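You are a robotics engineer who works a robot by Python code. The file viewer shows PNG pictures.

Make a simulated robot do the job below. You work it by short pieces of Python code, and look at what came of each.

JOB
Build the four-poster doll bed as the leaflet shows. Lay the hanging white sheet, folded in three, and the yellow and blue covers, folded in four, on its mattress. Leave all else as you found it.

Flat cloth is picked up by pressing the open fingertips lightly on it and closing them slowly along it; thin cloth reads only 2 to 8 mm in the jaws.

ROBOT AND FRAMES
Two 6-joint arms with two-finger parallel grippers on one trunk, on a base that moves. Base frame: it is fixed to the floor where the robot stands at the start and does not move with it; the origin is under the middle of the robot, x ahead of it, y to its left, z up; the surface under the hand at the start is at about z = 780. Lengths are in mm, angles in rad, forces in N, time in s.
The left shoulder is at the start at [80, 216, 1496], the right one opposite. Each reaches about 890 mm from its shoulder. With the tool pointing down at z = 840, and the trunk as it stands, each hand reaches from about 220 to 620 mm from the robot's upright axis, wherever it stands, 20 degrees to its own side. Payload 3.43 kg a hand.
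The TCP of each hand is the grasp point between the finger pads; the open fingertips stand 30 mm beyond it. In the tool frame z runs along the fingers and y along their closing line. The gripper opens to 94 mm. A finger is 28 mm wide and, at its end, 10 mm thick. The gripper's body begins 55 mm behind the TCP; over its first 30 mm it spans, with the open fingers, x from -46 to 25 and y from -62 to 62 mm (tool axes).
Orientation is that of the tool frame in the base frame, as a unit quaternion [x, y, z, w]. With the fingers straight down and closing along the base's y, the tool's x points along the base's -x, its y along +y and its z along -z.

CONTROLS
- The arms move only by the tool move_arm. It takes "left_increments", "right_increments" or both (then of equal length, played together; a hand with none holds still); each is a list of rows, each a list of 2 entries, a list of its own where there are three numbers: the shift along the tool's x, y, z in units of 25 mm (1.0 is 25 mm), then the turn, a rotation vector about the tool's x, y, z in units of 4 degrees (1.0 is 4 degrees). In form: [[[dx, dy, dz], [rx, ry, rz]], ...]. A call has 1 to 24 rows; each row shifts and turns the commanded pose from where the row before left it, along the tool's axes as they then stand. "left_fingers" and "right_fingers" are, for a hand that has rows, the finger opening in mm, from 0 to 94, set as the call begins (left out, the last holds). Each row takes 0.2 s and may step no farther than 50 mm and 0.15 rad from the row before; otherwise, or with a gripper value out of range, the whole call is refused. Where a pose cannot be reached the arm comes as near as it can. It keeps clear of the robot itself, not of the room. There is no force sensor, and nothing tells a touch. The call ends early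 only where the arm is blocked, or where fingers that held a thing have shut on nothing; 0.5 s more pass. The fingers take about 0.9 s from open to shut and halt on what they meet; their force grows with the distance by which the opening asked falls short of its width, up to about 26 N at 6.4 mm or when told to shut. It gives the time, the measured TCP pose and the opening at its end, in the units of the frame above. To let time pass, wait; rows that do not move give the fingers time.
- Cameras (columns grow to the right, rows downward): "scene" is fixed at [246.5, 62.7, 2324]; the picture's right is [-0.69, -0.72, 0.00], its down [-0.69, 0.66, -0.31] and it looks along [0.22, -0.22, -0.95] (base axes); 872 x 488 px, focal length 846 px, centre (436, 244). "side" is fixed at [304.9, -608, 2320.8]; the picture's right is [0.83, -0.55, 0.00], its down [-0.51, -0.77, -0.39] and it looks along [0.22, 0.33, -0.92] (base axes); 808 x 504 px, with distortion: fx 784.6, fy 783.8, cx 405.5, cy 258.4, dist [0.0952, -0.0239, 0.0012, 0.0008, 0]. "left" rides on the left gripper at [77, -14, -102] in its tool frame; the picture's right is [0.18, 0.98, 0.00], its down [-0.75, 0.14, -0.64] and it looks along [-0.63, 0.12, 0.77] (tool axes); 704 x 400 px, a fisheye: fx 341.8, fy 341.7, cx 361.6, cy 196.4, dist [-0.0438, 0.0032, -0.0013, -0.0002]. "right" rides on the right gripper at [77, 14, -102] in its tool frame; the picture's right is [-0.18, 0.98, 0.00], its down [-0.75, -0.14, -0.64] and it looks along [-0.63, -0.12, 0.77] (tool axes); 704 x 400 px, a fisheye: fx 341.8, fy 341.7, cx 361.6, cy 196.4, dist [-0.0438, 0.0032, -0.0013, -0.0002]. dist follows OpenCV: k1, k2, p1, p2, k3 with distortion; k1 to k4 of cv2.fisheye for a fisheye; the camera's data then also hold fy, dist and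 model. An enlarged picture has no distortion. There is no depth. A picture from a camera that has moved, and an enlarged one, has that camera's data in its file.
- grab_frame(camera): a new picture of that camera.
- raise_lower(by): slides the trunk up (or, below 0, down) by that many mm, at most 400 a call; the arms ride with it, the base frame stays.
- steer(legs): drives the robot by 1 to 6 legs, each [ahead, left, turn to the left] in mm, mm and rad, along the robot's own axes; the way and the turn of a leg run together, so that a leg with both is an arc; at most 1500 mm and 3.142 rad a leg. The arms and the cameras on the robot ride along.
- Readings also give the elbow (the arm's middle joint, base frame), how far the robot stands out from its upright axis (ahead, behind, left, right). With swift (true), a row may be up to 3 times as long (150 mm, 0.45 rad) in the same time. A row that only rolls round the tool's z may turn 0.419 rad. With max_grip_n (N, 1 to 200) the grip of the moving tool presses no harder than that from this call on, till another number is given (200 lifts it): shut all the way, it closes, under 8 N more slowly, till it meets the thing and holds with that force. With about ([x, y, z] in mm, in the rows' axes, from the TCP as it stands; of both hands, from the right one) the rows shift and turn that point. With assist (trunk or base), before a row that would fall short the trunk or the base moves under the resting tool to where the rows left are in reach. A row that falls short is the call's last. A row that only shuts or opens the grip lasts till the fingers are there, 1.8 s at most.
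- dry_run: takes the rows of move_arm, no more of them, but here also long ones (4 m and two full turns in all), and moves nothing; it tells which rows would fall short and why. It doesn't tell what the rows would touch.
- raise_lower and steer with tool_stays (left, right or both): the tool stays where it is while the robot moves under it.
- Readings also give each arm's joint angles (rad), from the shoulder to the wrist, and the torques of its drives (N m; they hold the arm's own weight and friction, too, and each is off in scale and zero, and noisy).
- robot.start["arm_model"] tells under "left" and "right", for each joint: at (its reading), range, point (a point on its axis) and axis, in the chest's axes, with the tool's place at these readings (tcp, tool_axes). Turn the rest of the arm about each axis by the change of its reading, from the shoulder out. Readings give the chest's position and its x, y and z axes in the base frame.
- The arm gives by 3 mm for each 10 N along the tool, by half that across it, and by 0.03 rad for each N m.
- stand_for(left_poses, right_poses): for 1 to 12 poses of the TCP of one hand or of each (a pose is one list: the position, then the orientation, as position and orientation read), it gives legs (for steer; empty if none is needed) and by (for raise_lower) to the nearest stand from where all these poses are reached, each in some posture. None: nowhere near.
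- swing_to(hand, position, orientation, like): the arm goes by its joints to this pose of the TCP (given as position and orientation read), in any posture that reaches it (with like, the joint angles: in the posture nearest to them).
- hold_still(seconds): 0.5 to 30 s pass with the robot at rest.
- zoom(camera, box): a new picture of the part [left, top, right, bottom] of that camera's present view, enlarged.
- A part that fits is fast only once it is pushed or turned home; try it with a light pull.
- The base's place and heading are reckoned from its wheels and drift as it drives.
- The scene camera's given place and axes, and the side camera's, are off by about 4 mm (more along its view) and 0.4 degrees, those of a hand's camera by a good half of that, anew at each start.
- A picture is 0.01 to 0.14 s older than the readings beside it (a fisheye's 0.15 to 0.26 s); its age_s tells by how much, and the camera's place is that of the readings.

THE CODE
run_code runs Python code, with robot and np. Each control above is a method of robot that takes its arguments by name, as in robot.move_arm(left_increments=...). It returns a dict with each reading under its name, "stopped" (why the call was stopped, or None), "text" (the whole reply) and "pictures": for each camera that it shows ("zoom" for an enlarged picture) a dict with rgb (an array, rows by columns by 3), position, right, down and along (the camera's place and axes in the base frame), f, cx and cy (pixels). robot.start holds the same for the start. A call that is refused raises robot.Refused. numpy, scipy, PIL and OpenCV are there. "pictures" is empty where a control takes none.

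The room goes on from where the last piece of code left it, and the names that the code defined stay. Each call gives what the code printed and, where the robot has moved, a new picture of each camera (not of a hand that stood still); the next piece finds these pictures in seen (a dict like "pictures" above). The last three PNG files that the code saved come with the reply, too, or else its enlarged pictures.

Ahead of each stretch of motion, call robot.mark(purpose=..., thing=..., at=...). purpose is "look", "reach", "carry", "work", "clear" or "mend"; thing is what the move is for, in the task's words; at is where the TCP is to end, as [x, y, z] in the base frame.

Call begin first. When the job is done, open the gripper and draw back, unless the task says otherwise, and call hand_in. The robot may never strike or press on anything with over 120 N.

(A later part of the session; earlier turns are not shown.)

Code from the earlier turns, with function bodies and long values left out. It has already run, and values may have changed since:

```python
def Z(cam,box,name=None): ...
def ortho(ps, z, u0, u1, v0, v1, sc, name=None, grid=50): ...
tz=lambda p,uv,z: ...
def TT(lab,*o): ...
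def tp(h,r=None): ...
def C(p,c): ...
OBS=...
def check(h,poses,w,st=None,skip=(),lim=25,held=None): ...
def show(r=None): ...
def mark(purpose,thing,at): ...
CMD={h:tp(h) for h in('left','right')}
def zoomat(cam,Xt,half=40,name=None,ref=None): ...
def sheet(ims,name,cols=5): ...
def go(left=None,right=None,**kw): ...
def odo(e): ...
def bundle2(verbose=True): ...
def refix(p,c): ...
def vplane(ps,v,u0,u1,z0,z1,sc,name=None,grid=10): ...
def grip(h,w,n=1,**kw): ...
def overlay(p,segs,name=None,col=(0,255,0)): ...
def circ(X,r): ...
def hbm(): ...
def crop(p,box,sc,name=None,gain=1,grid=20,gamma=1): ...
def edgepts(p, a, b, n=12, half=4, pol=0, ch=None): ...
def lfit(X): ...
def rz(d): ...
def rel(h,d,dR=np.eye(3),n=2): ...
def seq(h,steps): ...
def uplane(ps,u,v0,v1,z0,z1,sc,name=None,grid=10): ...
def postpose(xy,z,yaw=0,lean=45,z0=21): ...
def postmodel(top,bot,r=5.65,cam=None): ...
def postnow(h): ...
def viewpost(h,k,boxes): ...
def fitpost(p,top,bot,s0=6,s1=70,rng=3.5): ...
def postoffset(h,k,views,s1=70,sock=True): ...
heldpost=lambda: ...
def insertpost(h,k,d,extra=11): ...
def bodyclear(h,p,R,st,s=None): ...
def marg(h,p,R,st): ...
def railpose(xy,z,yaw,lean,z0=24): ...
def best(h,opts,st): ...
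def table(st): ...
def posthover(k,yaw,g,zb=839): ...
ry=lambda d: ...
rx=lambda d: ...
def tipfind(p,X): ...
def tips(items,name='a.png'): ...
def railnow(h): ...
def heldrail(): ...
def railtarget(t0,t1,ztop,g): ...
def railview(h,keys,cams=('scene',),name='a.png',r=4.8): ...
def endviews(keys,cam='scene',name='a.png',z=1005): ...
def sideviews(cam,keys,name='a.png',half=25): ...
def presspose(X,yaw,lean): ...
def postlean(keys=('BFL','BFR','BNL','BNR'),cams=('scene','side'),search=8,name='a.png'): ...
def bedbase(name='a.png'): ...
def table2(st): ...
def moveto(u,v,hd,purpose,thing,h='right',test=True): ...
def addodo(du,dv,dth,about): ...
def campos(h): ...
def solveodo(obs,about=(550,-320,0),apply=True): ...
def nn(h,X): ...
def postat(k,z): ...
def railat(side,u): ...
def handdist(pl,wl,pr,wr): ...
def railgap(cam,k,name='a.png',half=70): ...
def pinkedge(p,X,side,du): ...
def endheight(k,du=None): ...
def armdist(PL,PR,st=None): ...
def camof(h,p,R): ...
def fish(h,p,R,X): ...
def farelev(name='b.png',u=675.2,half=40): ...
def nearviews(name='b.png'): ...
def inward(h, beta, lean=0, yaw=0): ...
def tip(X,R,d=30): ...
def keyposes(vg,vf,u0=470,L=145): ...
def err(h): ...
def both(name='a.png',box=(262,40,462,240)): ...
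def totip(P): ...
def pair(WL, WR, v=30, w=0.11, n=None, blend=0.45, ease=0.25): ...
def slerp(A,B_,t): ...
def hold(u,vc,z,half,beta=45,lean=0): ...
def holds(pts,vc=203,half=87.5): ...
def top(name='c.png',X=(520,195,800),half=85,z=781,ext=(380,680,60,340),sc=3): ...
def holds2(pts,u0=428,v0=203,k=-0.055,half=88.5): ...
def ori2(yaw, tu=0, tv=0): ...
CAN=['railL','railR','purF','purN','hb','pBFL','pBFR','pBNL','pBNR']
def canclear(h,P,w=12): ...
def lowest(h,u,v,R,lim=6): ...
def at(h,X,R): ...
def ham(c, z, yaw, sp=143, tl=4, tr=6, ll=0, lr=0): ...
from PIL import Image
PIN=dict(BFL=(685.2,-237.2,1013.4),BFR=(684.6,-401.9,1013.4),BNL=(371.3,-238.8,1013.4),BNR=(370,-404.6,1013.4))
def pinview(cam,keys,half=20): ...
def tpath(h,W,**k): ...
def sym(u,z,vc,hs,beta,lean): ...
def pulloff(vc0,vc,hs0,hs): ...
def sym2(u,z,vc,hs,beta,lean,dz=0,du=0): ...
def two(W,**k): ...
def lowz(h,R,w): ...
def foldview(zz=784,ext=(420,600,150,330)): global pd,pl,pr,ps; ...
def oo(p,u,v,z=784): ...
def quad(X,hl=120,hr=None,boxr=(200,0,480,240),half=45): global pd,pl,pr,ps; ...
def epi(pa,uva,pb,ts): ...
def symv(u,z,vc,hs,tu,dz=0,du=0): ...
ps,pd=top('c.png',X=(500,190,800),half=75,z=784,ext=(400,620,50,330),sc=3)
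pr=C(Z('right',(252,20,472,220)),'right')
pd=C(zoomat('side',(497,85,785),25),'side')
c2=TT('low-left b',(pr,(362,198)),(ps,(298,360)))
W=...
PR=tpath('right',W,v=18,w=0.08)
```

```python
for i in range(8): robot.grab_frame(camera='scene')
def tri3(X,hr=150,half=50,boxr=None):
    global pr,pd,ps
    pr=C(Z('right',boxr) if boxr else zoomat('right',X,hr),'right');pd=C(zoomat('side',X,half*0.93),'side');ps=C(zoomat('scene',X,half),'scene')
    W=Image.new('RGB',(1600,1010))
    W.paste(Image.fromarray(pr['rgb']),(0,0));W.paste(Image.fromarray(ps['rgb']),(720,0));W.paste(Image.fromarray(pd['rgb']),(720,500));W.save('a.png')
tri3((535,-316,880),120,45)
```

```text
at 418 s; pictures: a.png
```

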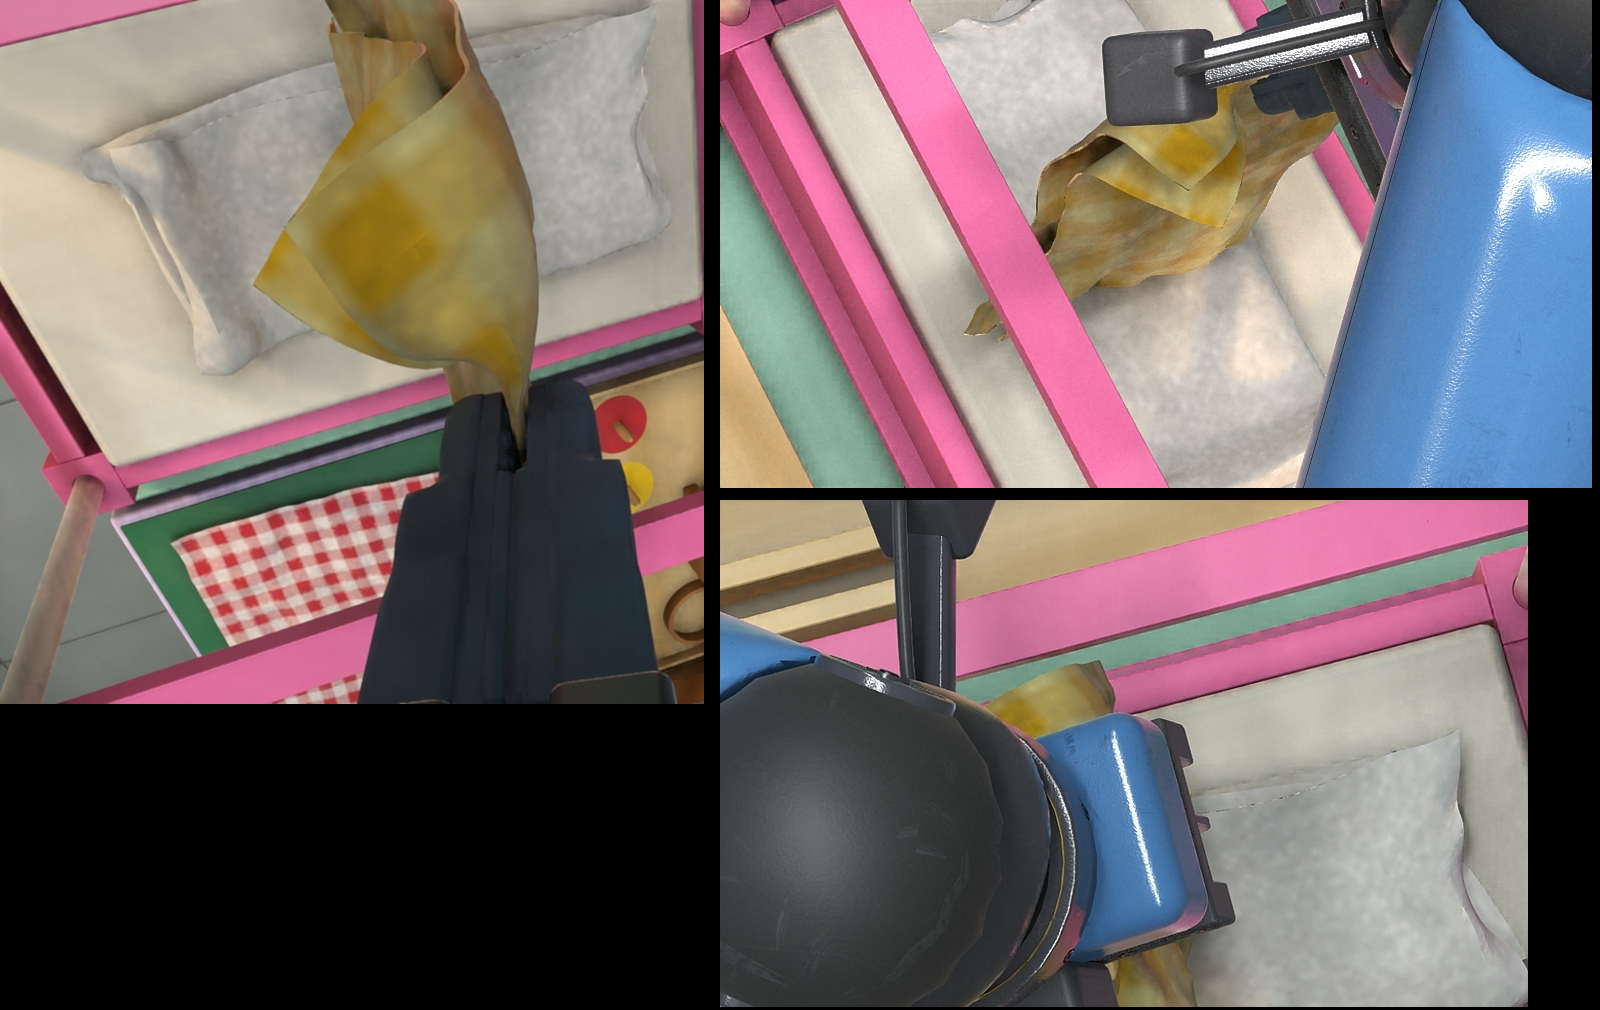

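```python
print(TT('b',(pr,(330,33)),(ps,(282,340))))
for uv in((245,335),(282,340),(385,285),(430,287),(480,272),(525,243)): print(uv,tz(ps,uv,858).round(),tz(ps,uv,870).round())
```

```text
b [ 533.85 -263.07  847.68] [ 0.9 -1.3  1.3  0.8]
[ 533.85 -263.07  847.68]
(245, 335) [[ 539. -250.  858.]] [[ 536. -246.  870.]]
(282, 340) [[ 532. -260.  858.]] [[ 529. -257.  870.]]
(385, 285) [[ 535. -300.  858.]] [[ 532. -297.  870.]]
(430, 287) [[ 528. -314.  858.]] [[ 525. -310.  870.]]
(480, 272) [[ 526. -332.  858.]] [[ 523. -328.  870.]]
(525, 243) [[ 528. -350.  858.]] [[ 526. -346.  870.]]
at 418 s; pictures: none, as the robot has not moved
```

```python
W=[((534,-322,1044),ori2(-90,15,0)),((508,-322,1025),ori2(-90,12,0)),((468,-321,986),ori2(-90,9,0))]
PR=tpath('right',W,v=16,w=0.08,blend=0.3)
check('right',PR,4)
mark('work','yellow cover',(432,-320,976))
go(None,PR)
tri3((500,-316,860),150,45)
```

```text
right rows 8 joint margin 0.20 {}
left [410.43 309.56 876.9 ] err [-0.36 -0.94  0.33] [ 0.02 -0.   -0.27] w 13.9 tq [-0.96, 0.48, -0.43, 8.4, -0.38, 0.71, -0.03]
right [ 464.99 -322.59 1016.5 ] err [ 1.68 -1.59  0.87] [ 0.16 -0.17  0.26] w 3.0 tq [0.45, 13.64, -0.76, 8.76, 0.38, 0.01, 0.24]
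t 420.4 stopped None stand [  40.88  180.82    0.   1502.3 ]
at 420 s; pictures: scene, right, side, a.png
```

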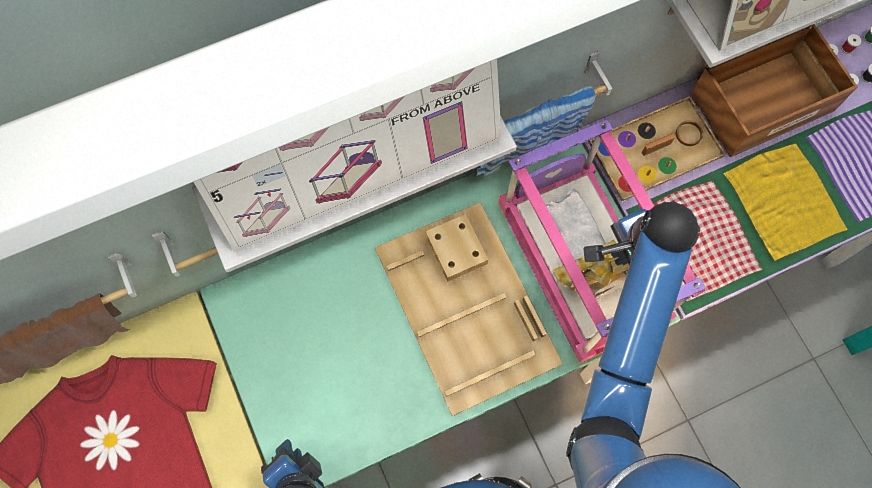

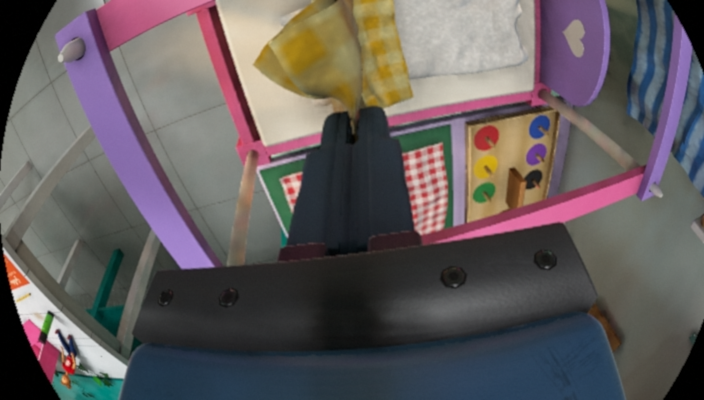

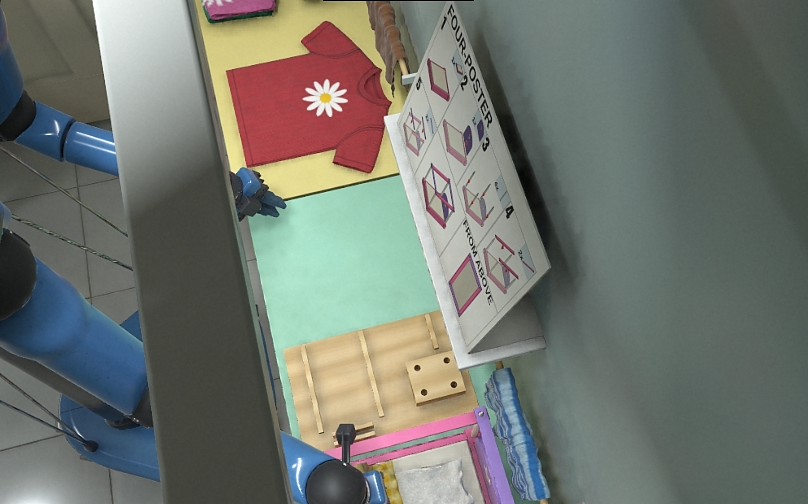

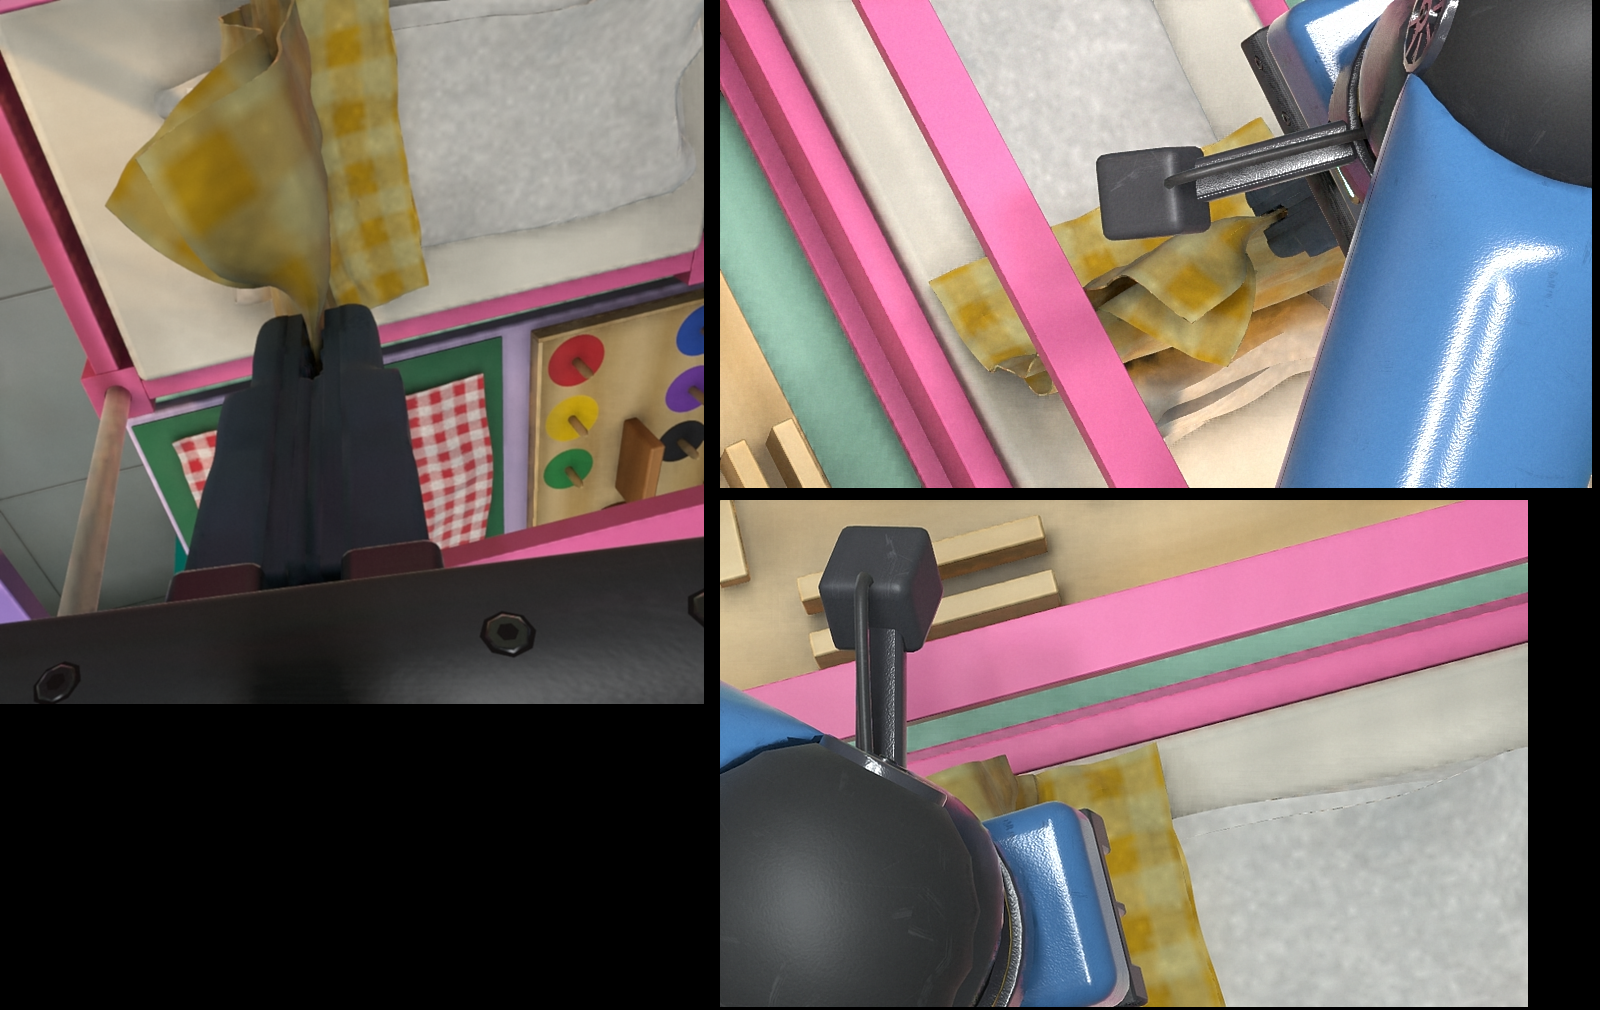

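```python
def bedview(z=843,ext=(390,670,-410,-220),sc=2.6,name='b.png',box=(120,0,560,200)):
    global pr,pd,ps
    X=((ext[0]+ext[1])/2,-316,z)
    pr=C(Z('right',box),'right');pd=C(zoomat('side',X,50),'side');ps=C(zoomat('scene',X,62),'scene')
    sheet([ortho([p],z,*ext,sc,None,20) for p in(pr,ps,pd)],name,3)
print(TT('far-left',(pd,(437,243)),(ps,(209,282))),TT('far-right',(pr,(428,285)),(ps,(541,117))))
bedview()
```

```text
far-left [ 526.19 -246.99  835.72] [-0.7  0.6 -0.6 -0.5]
far-right [ 527.94 -370.61  855.21] [-2.1  1.  -2.  -2.2]
[ 526.19 -246.99  835.72] [ 527.94 -370.61  855.21]
at 420 s; pictures: b.png
```

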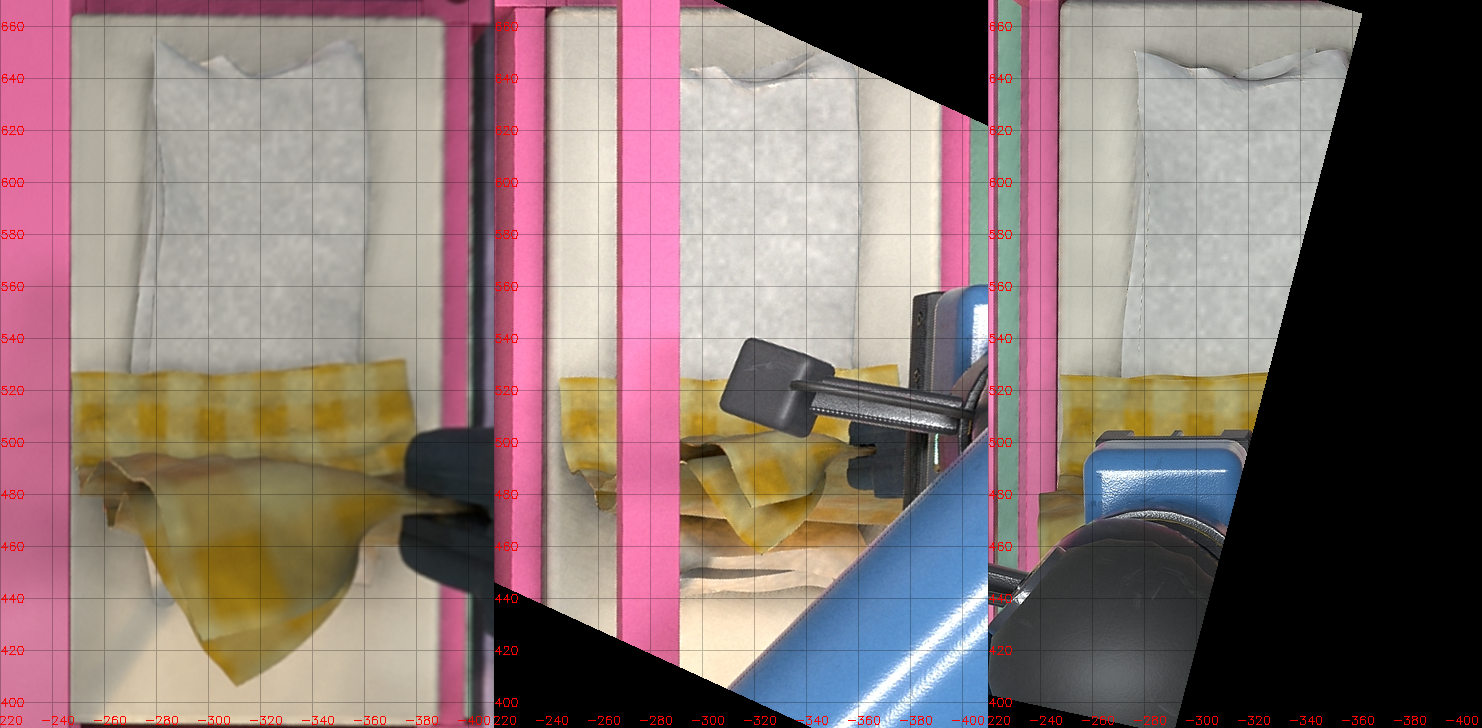

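```python
a=zoomat('scene',(500,-255,840),14);b=zoomat('side',(510,-255,840),14);c=zoomat('right',(515,-262,840),45)
W=Image.new('RGB',(1600,1010))
W.paste(Image.fromarray(c['rgb']),(0,0));W.paste(Image.fromarray(a['rgb']),(720,0));W.paste(Image.fromarray(b['rgb']),(720,500));W.save('a.png')
```

```text
at 420 s; pictures: a.png
```

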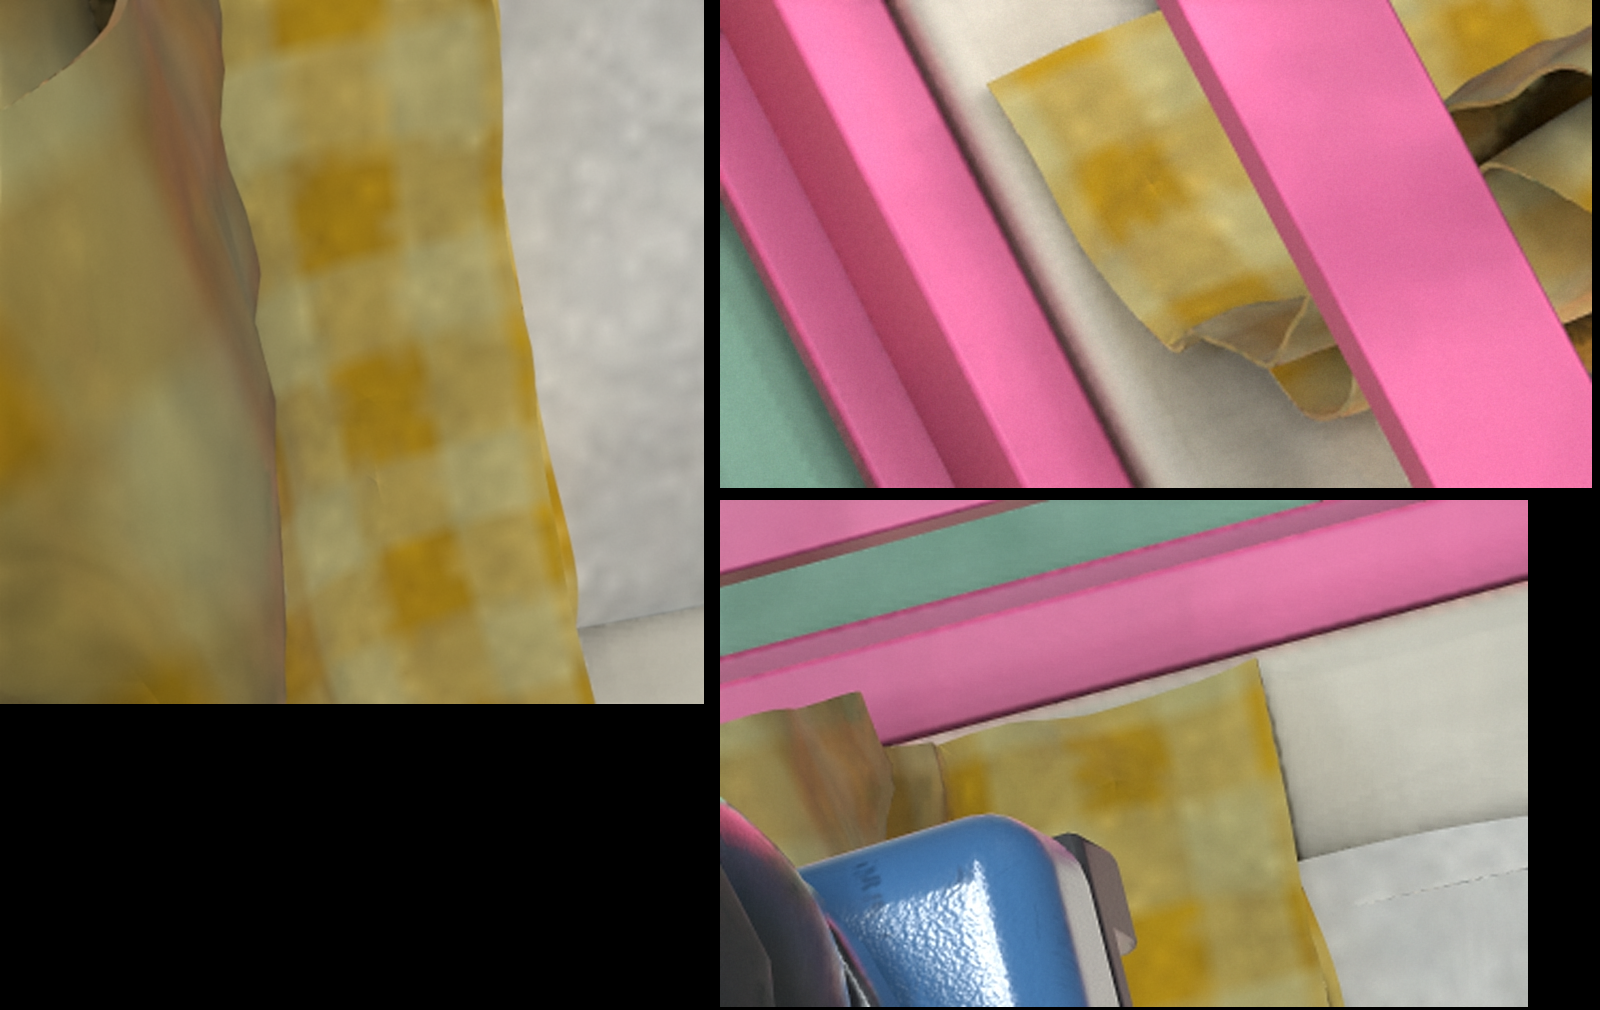

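```python
P1=tpath('right',[((442,-320,960),ori2(-90,6,0)),((420,-318,938),ori2(-90,2,0))],v=14,w=0.08)
sv=dict(CMD);CMD['right']=P1[-1]
P2=tpath('right',[((450,-316,928),ori2(-90,-3,3)),((474,-314,908),ori2(-90,-9,5))],v=14,w=0.08);CMD.update(sv)
print([round(canclear('right',p,12)) for p in P1+P2]);check('right',P1+P2,4)
mark('work','yellow cover',(500,-314,912))
go(None,P1+P2)
bedview()
a=Z('right',(200,0,480,200));Image.fromarray(a['rgb']).save('a.png')
```

```text
[58, 50, 42, 33, 25, 19, 16, 18, 18, 27, 35, 28, 26]
right rows 13 joint margin 0.24 {'finger/purN': (19.8, 6), 'body/purN': (17.9, 7)}
left [410.52 309.59 876.8 ] err [-0.27 -0.91  0.23] [ 0.02 -0.   -0.27] w 13.9 tq [-1.04, 0.78, -0.17, 8.66, -0.37, 0.66, -0.01]
right [ 480.54 -318.01  939.2 ] err [ 1.85 -1.42  1.68] [-0.02 -0.13  0.08] w 3.0 tq [1.49, 16.47, -0.77, 8.41, 0.36, -0.4, 0.14]
t 423.6 stopped None stand [  41.04  180.66    0.   1502.3 ]
at 424 s; pictures: scene, right, side, b.png, a.png
```

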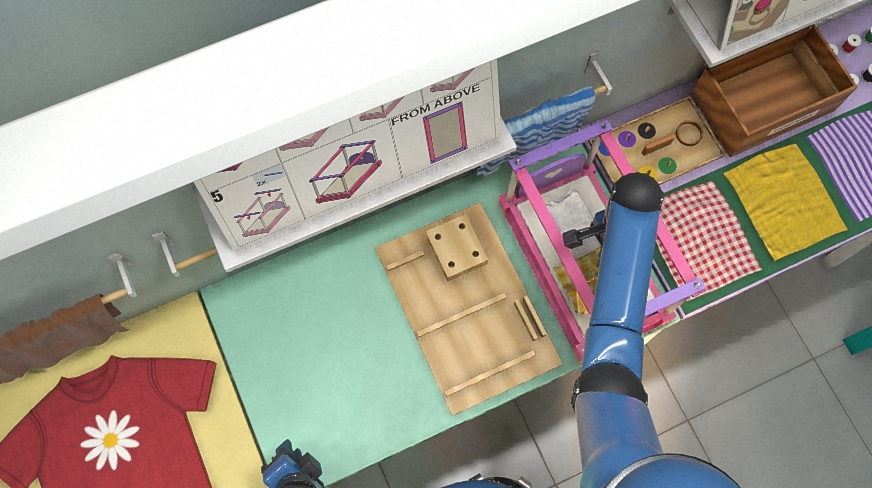

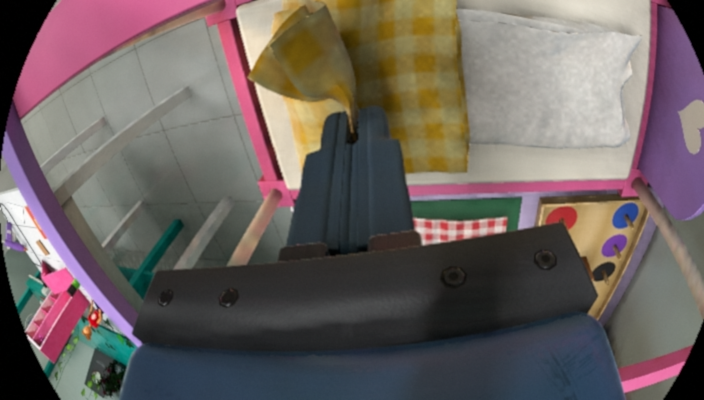

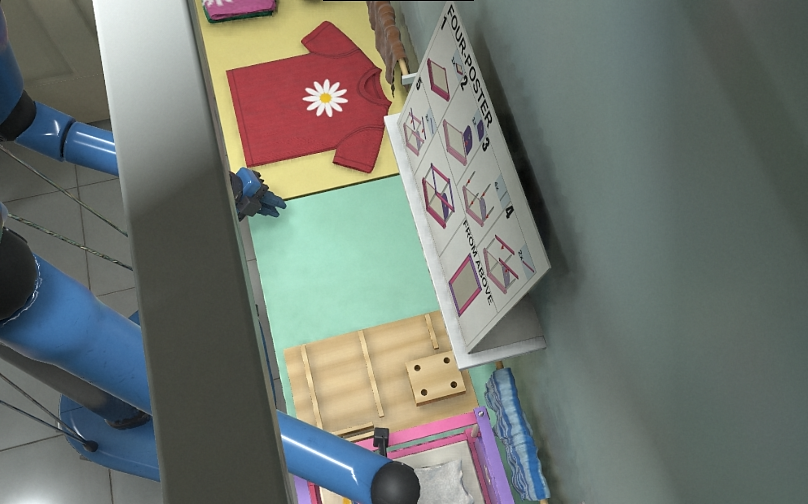

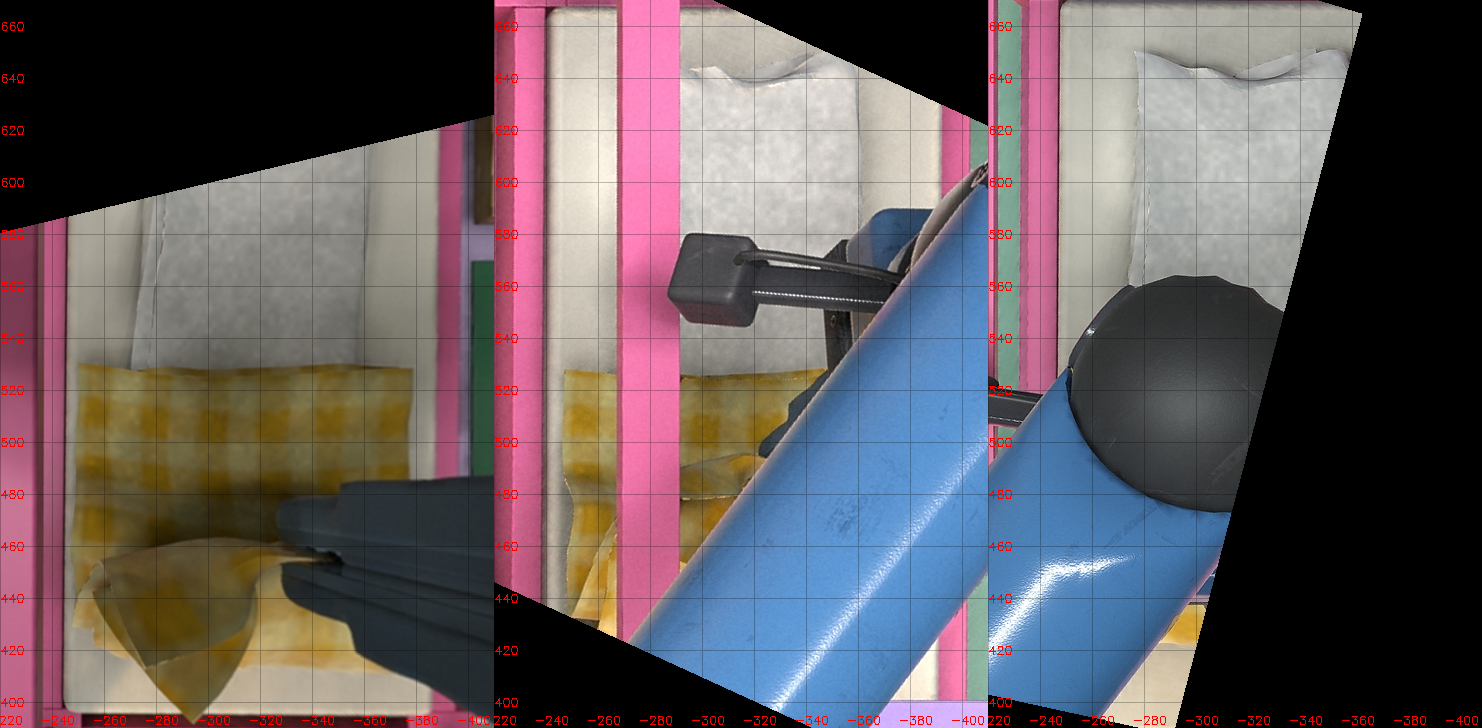

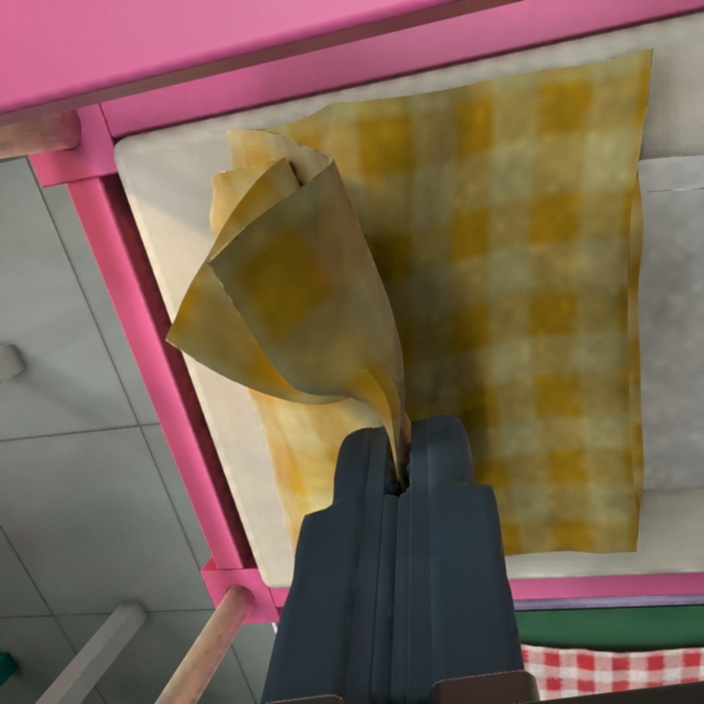

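```python
P1=tpath('right',[((500,-313,883),ori2(-90,-15,6))],v=12,w=0.06)
print([round(canclear('right',p,34)) for p in P1]);check('right',P1,4)
go(None,P1)
a=Z('right',(200,0,480,200))
r0=totip(CMD['right'])
P2=[CMD['right']]*2+[tip(r0[0]+[d,0,0],ori2(-90,-15+d*0.15,6)) for d in(6,14,22)]
check('right',P2,34)
go(None,P2,rf=34)
b=Z('right',(200,0,480,200));sheet([a['rgb'],b['rgb']],'a.png',2)
```

```text
[24, 23, 15, 10]
right rows 4 joint margin 0.15 {'body/railR': (21.0, 3), 'cam/railL': (9.6, 3)}
left [410.52 309.59 876.8 ] err [-0.27 -0.91  0.23] [ 0.02 -0.   -0.27] w 13.9 tq [-0.82, 0.81, -0.27, 8.53, -0.31, 0.68, -0.01]
right [ 510.36 -317.92  913.5 ] err [ 2.6  -1.89  1.68] [-0.15 -0.32  0.42] w 2.9 tq [1.18, 19.24, -0.76, 7.61, 0.29, -0.64, 0.18]
t 424.9 stopped None stand [  41.01  180.75    0.   1502.3 ]
right rows 5 joint margin 0.09 {'body/railR': (21.0, 4), 'cam/railL': (9.6, 0)}
left [410.4  309.65 876.9 ] err [-0.4  -0.85  0.33] [ 0.02 -0.   -0.27] w 13.9 tq [-0.76, 0.6, -0.22, 8.47, -0.35, 0.73, 0.0]
right [ 530.69 -317.22  913.1 ] err [ 2.61 -1.15  0.88] [ 0.13 -0.09  0.21] w 33.8 tq [0.88, 20.87, -0.63, 7.15, 0.36, -0.39, 0.19]
t 427.0 stopped None stand [  40.85  180.91    0.   1502.3 ]
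at 427 s; pictures: scene, right, side, a.png
```

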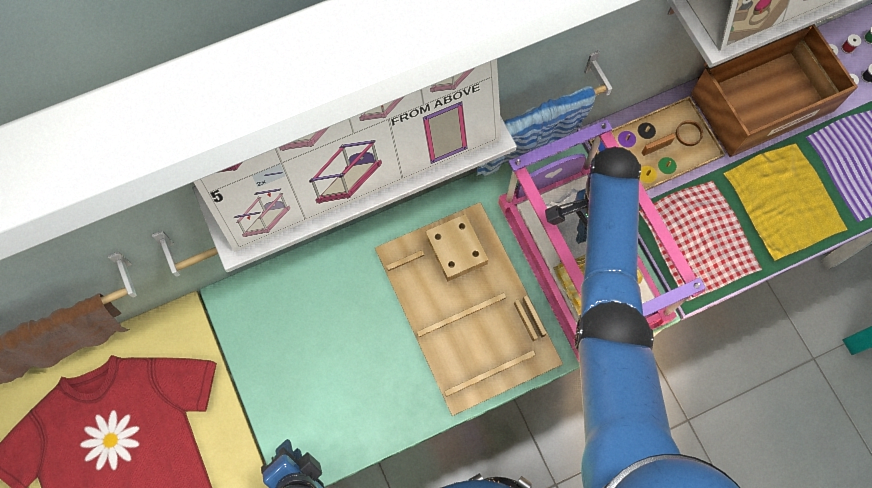

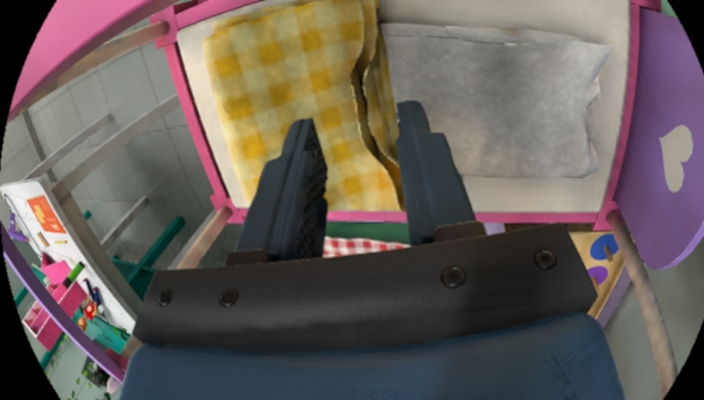

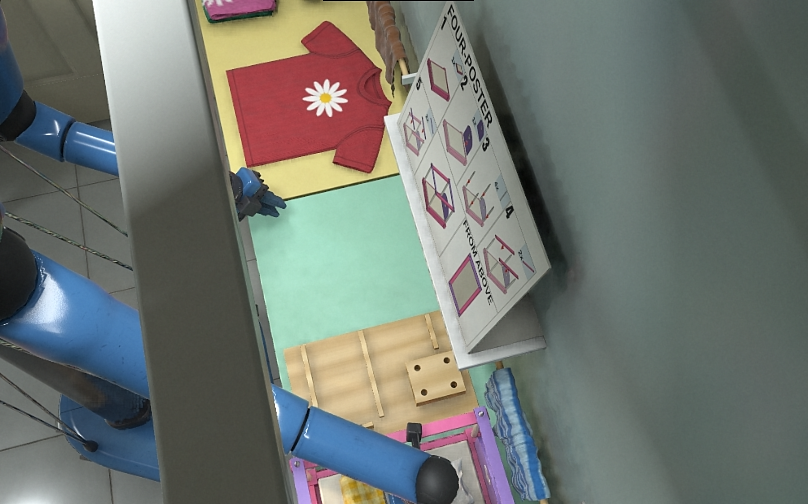

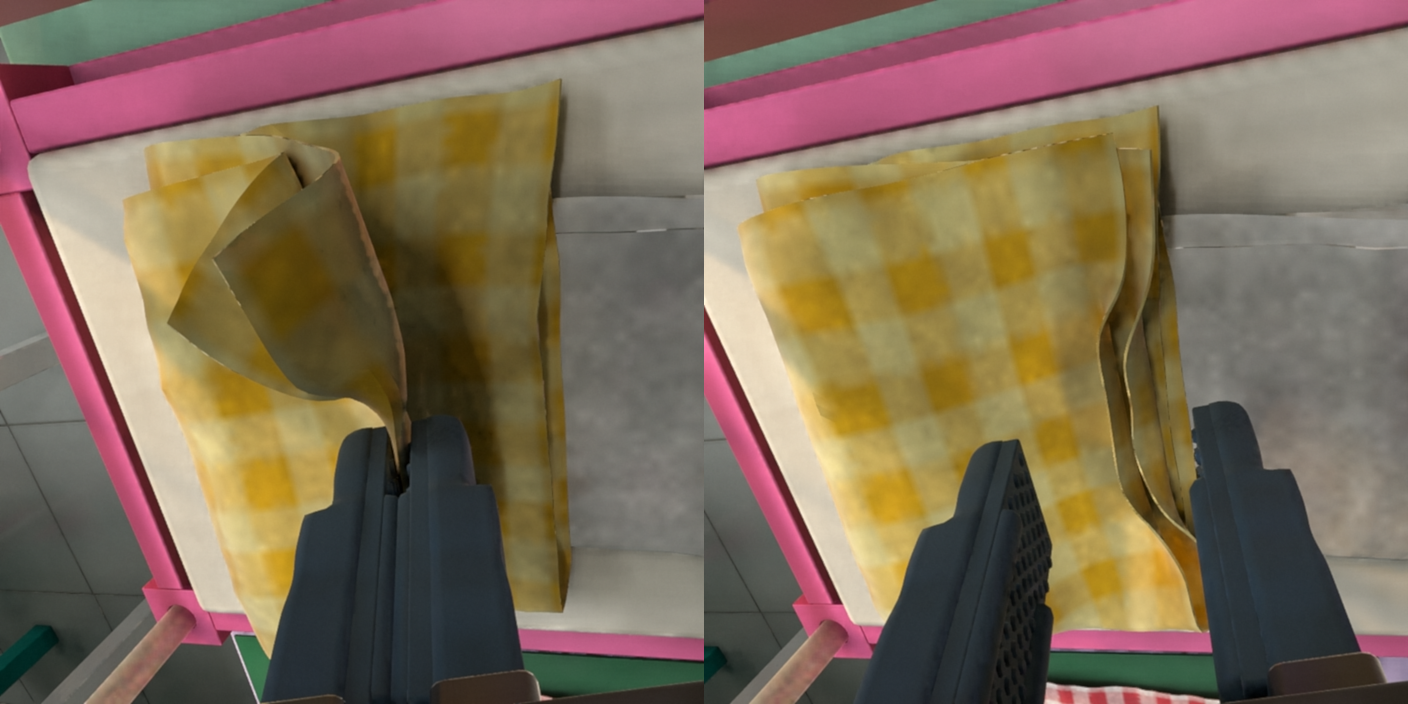

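```python
bedview(z=852,ext=(390,600,-410,-220),sc=3,box=(130,0,490,260))
```

```text
at 427 s; pictures: b.png
```

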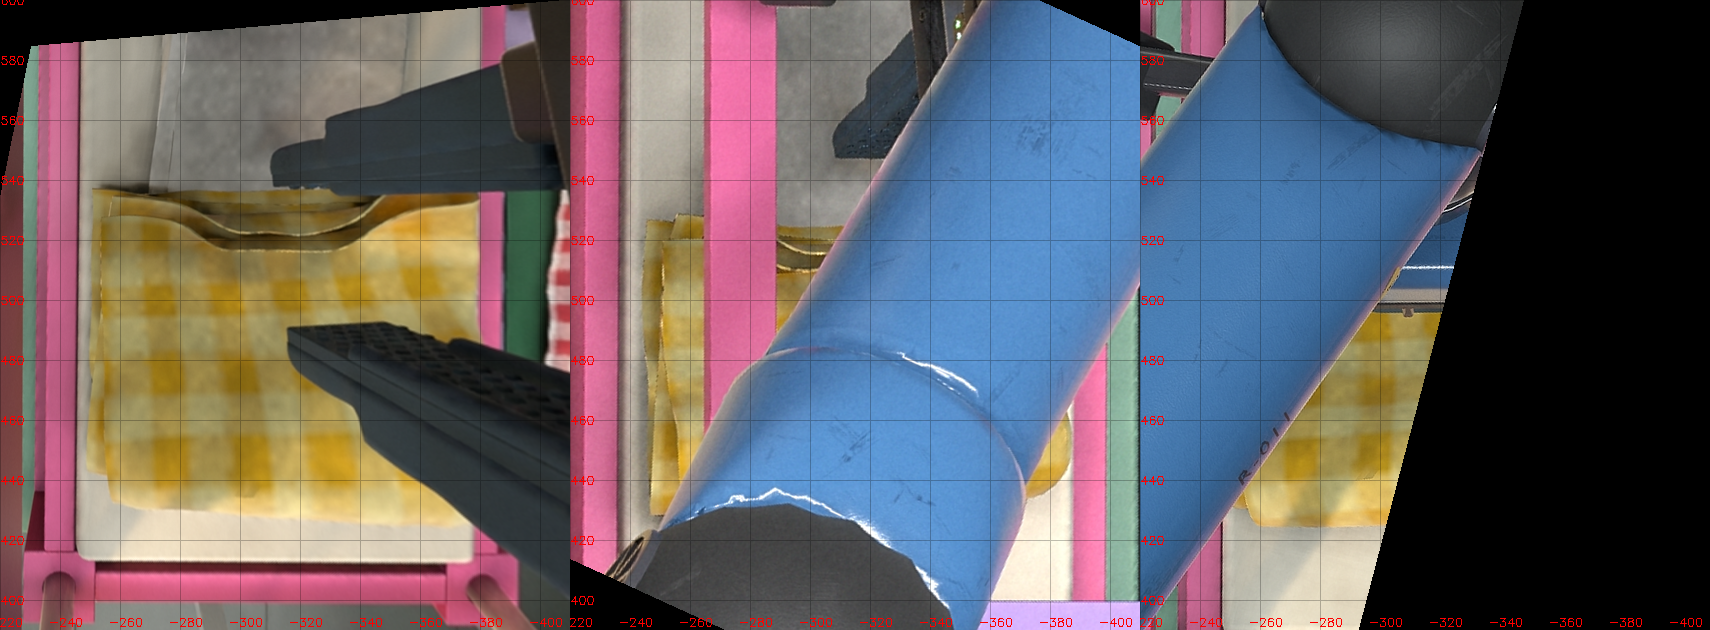

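```python
print(OBS);print(CAN);show()
```

```text
{'table': ((350, 781), (-1500, 1500), (740, 780)), 'wall': ((781, 900), (-1500, 1500), (0, 2500)), 'shelf': ((np.float64(646.2), np.float64(783.2)), (np.float64(-196.0), np.float64(260.0)), (np.float64(1166.0), np.float64(1181.0))), 'leaflet': ((np.float64(662.2), np.float64(783.2)), (np.float64(-184.0), np.float64(246.0)), (np.float64(1181.0), np.float64(1478.0))), 'shelf2': ((np.float64(642.2), np.float64(783.2)), (np.float64(-999.0), np.float64(-523.0)), (np.float64(1166.0), np.float64(1478.0))), 'rod': ((np.float64(720.2), np.float64(742.2)), (np.float64(-419.0), np.float64(346.0)), (np.float64(1038.0), np.float64(1059.0))), 'brR': ((np.float64(714.2), np.float64(783.2)), (np.float64(-429.0), np.float64(-416.0)), (np.float64(1036.0), np.float64(1060.0))), 'brL': ((np.float64(714.2), np.float64(783.2)), (np.float64(339.0), np.float64(353.0)), (np.float64(1036.0), np.float64(1060.0))), 'box': ((np.float64(592.2), np.float64(783.2)), (np.float64(-999.0), np.float64(-664.0)), (np.float64(778.0), np.float64(918.0))), 'tray': ((np.float64(592.2), np.float64(747.2)), (np.float64(-679.0), np.float64(-444.0)), (np.float64(778.0), np.float64(818.0))), 'bed': ((357, 702), (-419, -224), (780, 831)), 'board': ((np.float64(369.2), np.float64(718.2)), (np.float64(-196.0), np.float64(26.0)), (np.float64(778.0), np.float64(785.0))), 'block': ((597, 699), (-152, -69), (778, 817)), 'brk1': ((660, 781), (-180, -163), (1158, 1168)), 'brk2': ((660, 781), (225, 242), (1158, 1168)), 'hb': ((683.8, 691.8), (-389.5, -254), (795, 919)), 'pBFR': ((679, 691), (-409, -396.5), (795, 1014)), 'pBFL': ((680, 692.5), (-245, -232), (795, 1014)), 'pBNR': ((365.5, 374.5), (-409.5, -401), (795, 1013.5)), 'pBNL': ((367, 375.5), (-241.5, -233), (795, 1013.5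)), 'cloths': ((703, 745), (-395, 70), (920, 1066)), 'railR': ((357, 697), (-414.5, -392), (985, 994)), 'railL': ((358, 698), (-248.5, -227), (985, 994)), 'purF': ((675, 695), (-415, -224), (993, 1002)), 'strip1': ((403, 413), (-156, 24), (785, 795)), 'strip2': ((523, 533), (-156, 24), (785, 795)), 'hbh': ((430, 511), (-192, -164), (785, 803)), 'purN': ((360, 381), (-417, -225), (993, 1002)), 'brown': ((700, 745), (395, 700), (920, 1066))}
['railL', 'railR', 'purF', 'purN', 'hb', 'pBFL', 'pBFR', 'pBNL', 'pBNR']
left [410.4  309.65 876.9 ] err [-0.4  -0.85  0.33] [ 0.02 -0.   -0.27] w 13.9 tq [-0.76, 0.6, -0.22, 8.47, -0.35, 0.73, 0.0]
right [ 530.69 -317.22  913.1 ] err [ 2.61 -1.15  0.88] [ 0.13 -0.09  0.21] w 33.8 tq [0.88, 20.87, -0.63, 7.15, 0.36, -0.39, 0.19]
t 427.0 stopped None stand [  40.85  180.91    0.   1502.3 ]
at 427 s; pictures: none, as the robot has not moved
```

```python
from PIL import Image
a=robot.grab_frame(camera='scene')['pictures']['scene']['rgb'];b=robot.grab_frame(camera='side')['pictures']['side']['rgb']
Image.fromarray(a).resize((1744,976)).save('scene.png');Image.fromarray(b).resize((1616,1008)).save('side.png')
```

```text
at 427 s; pictures: scene.png, side.png
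```

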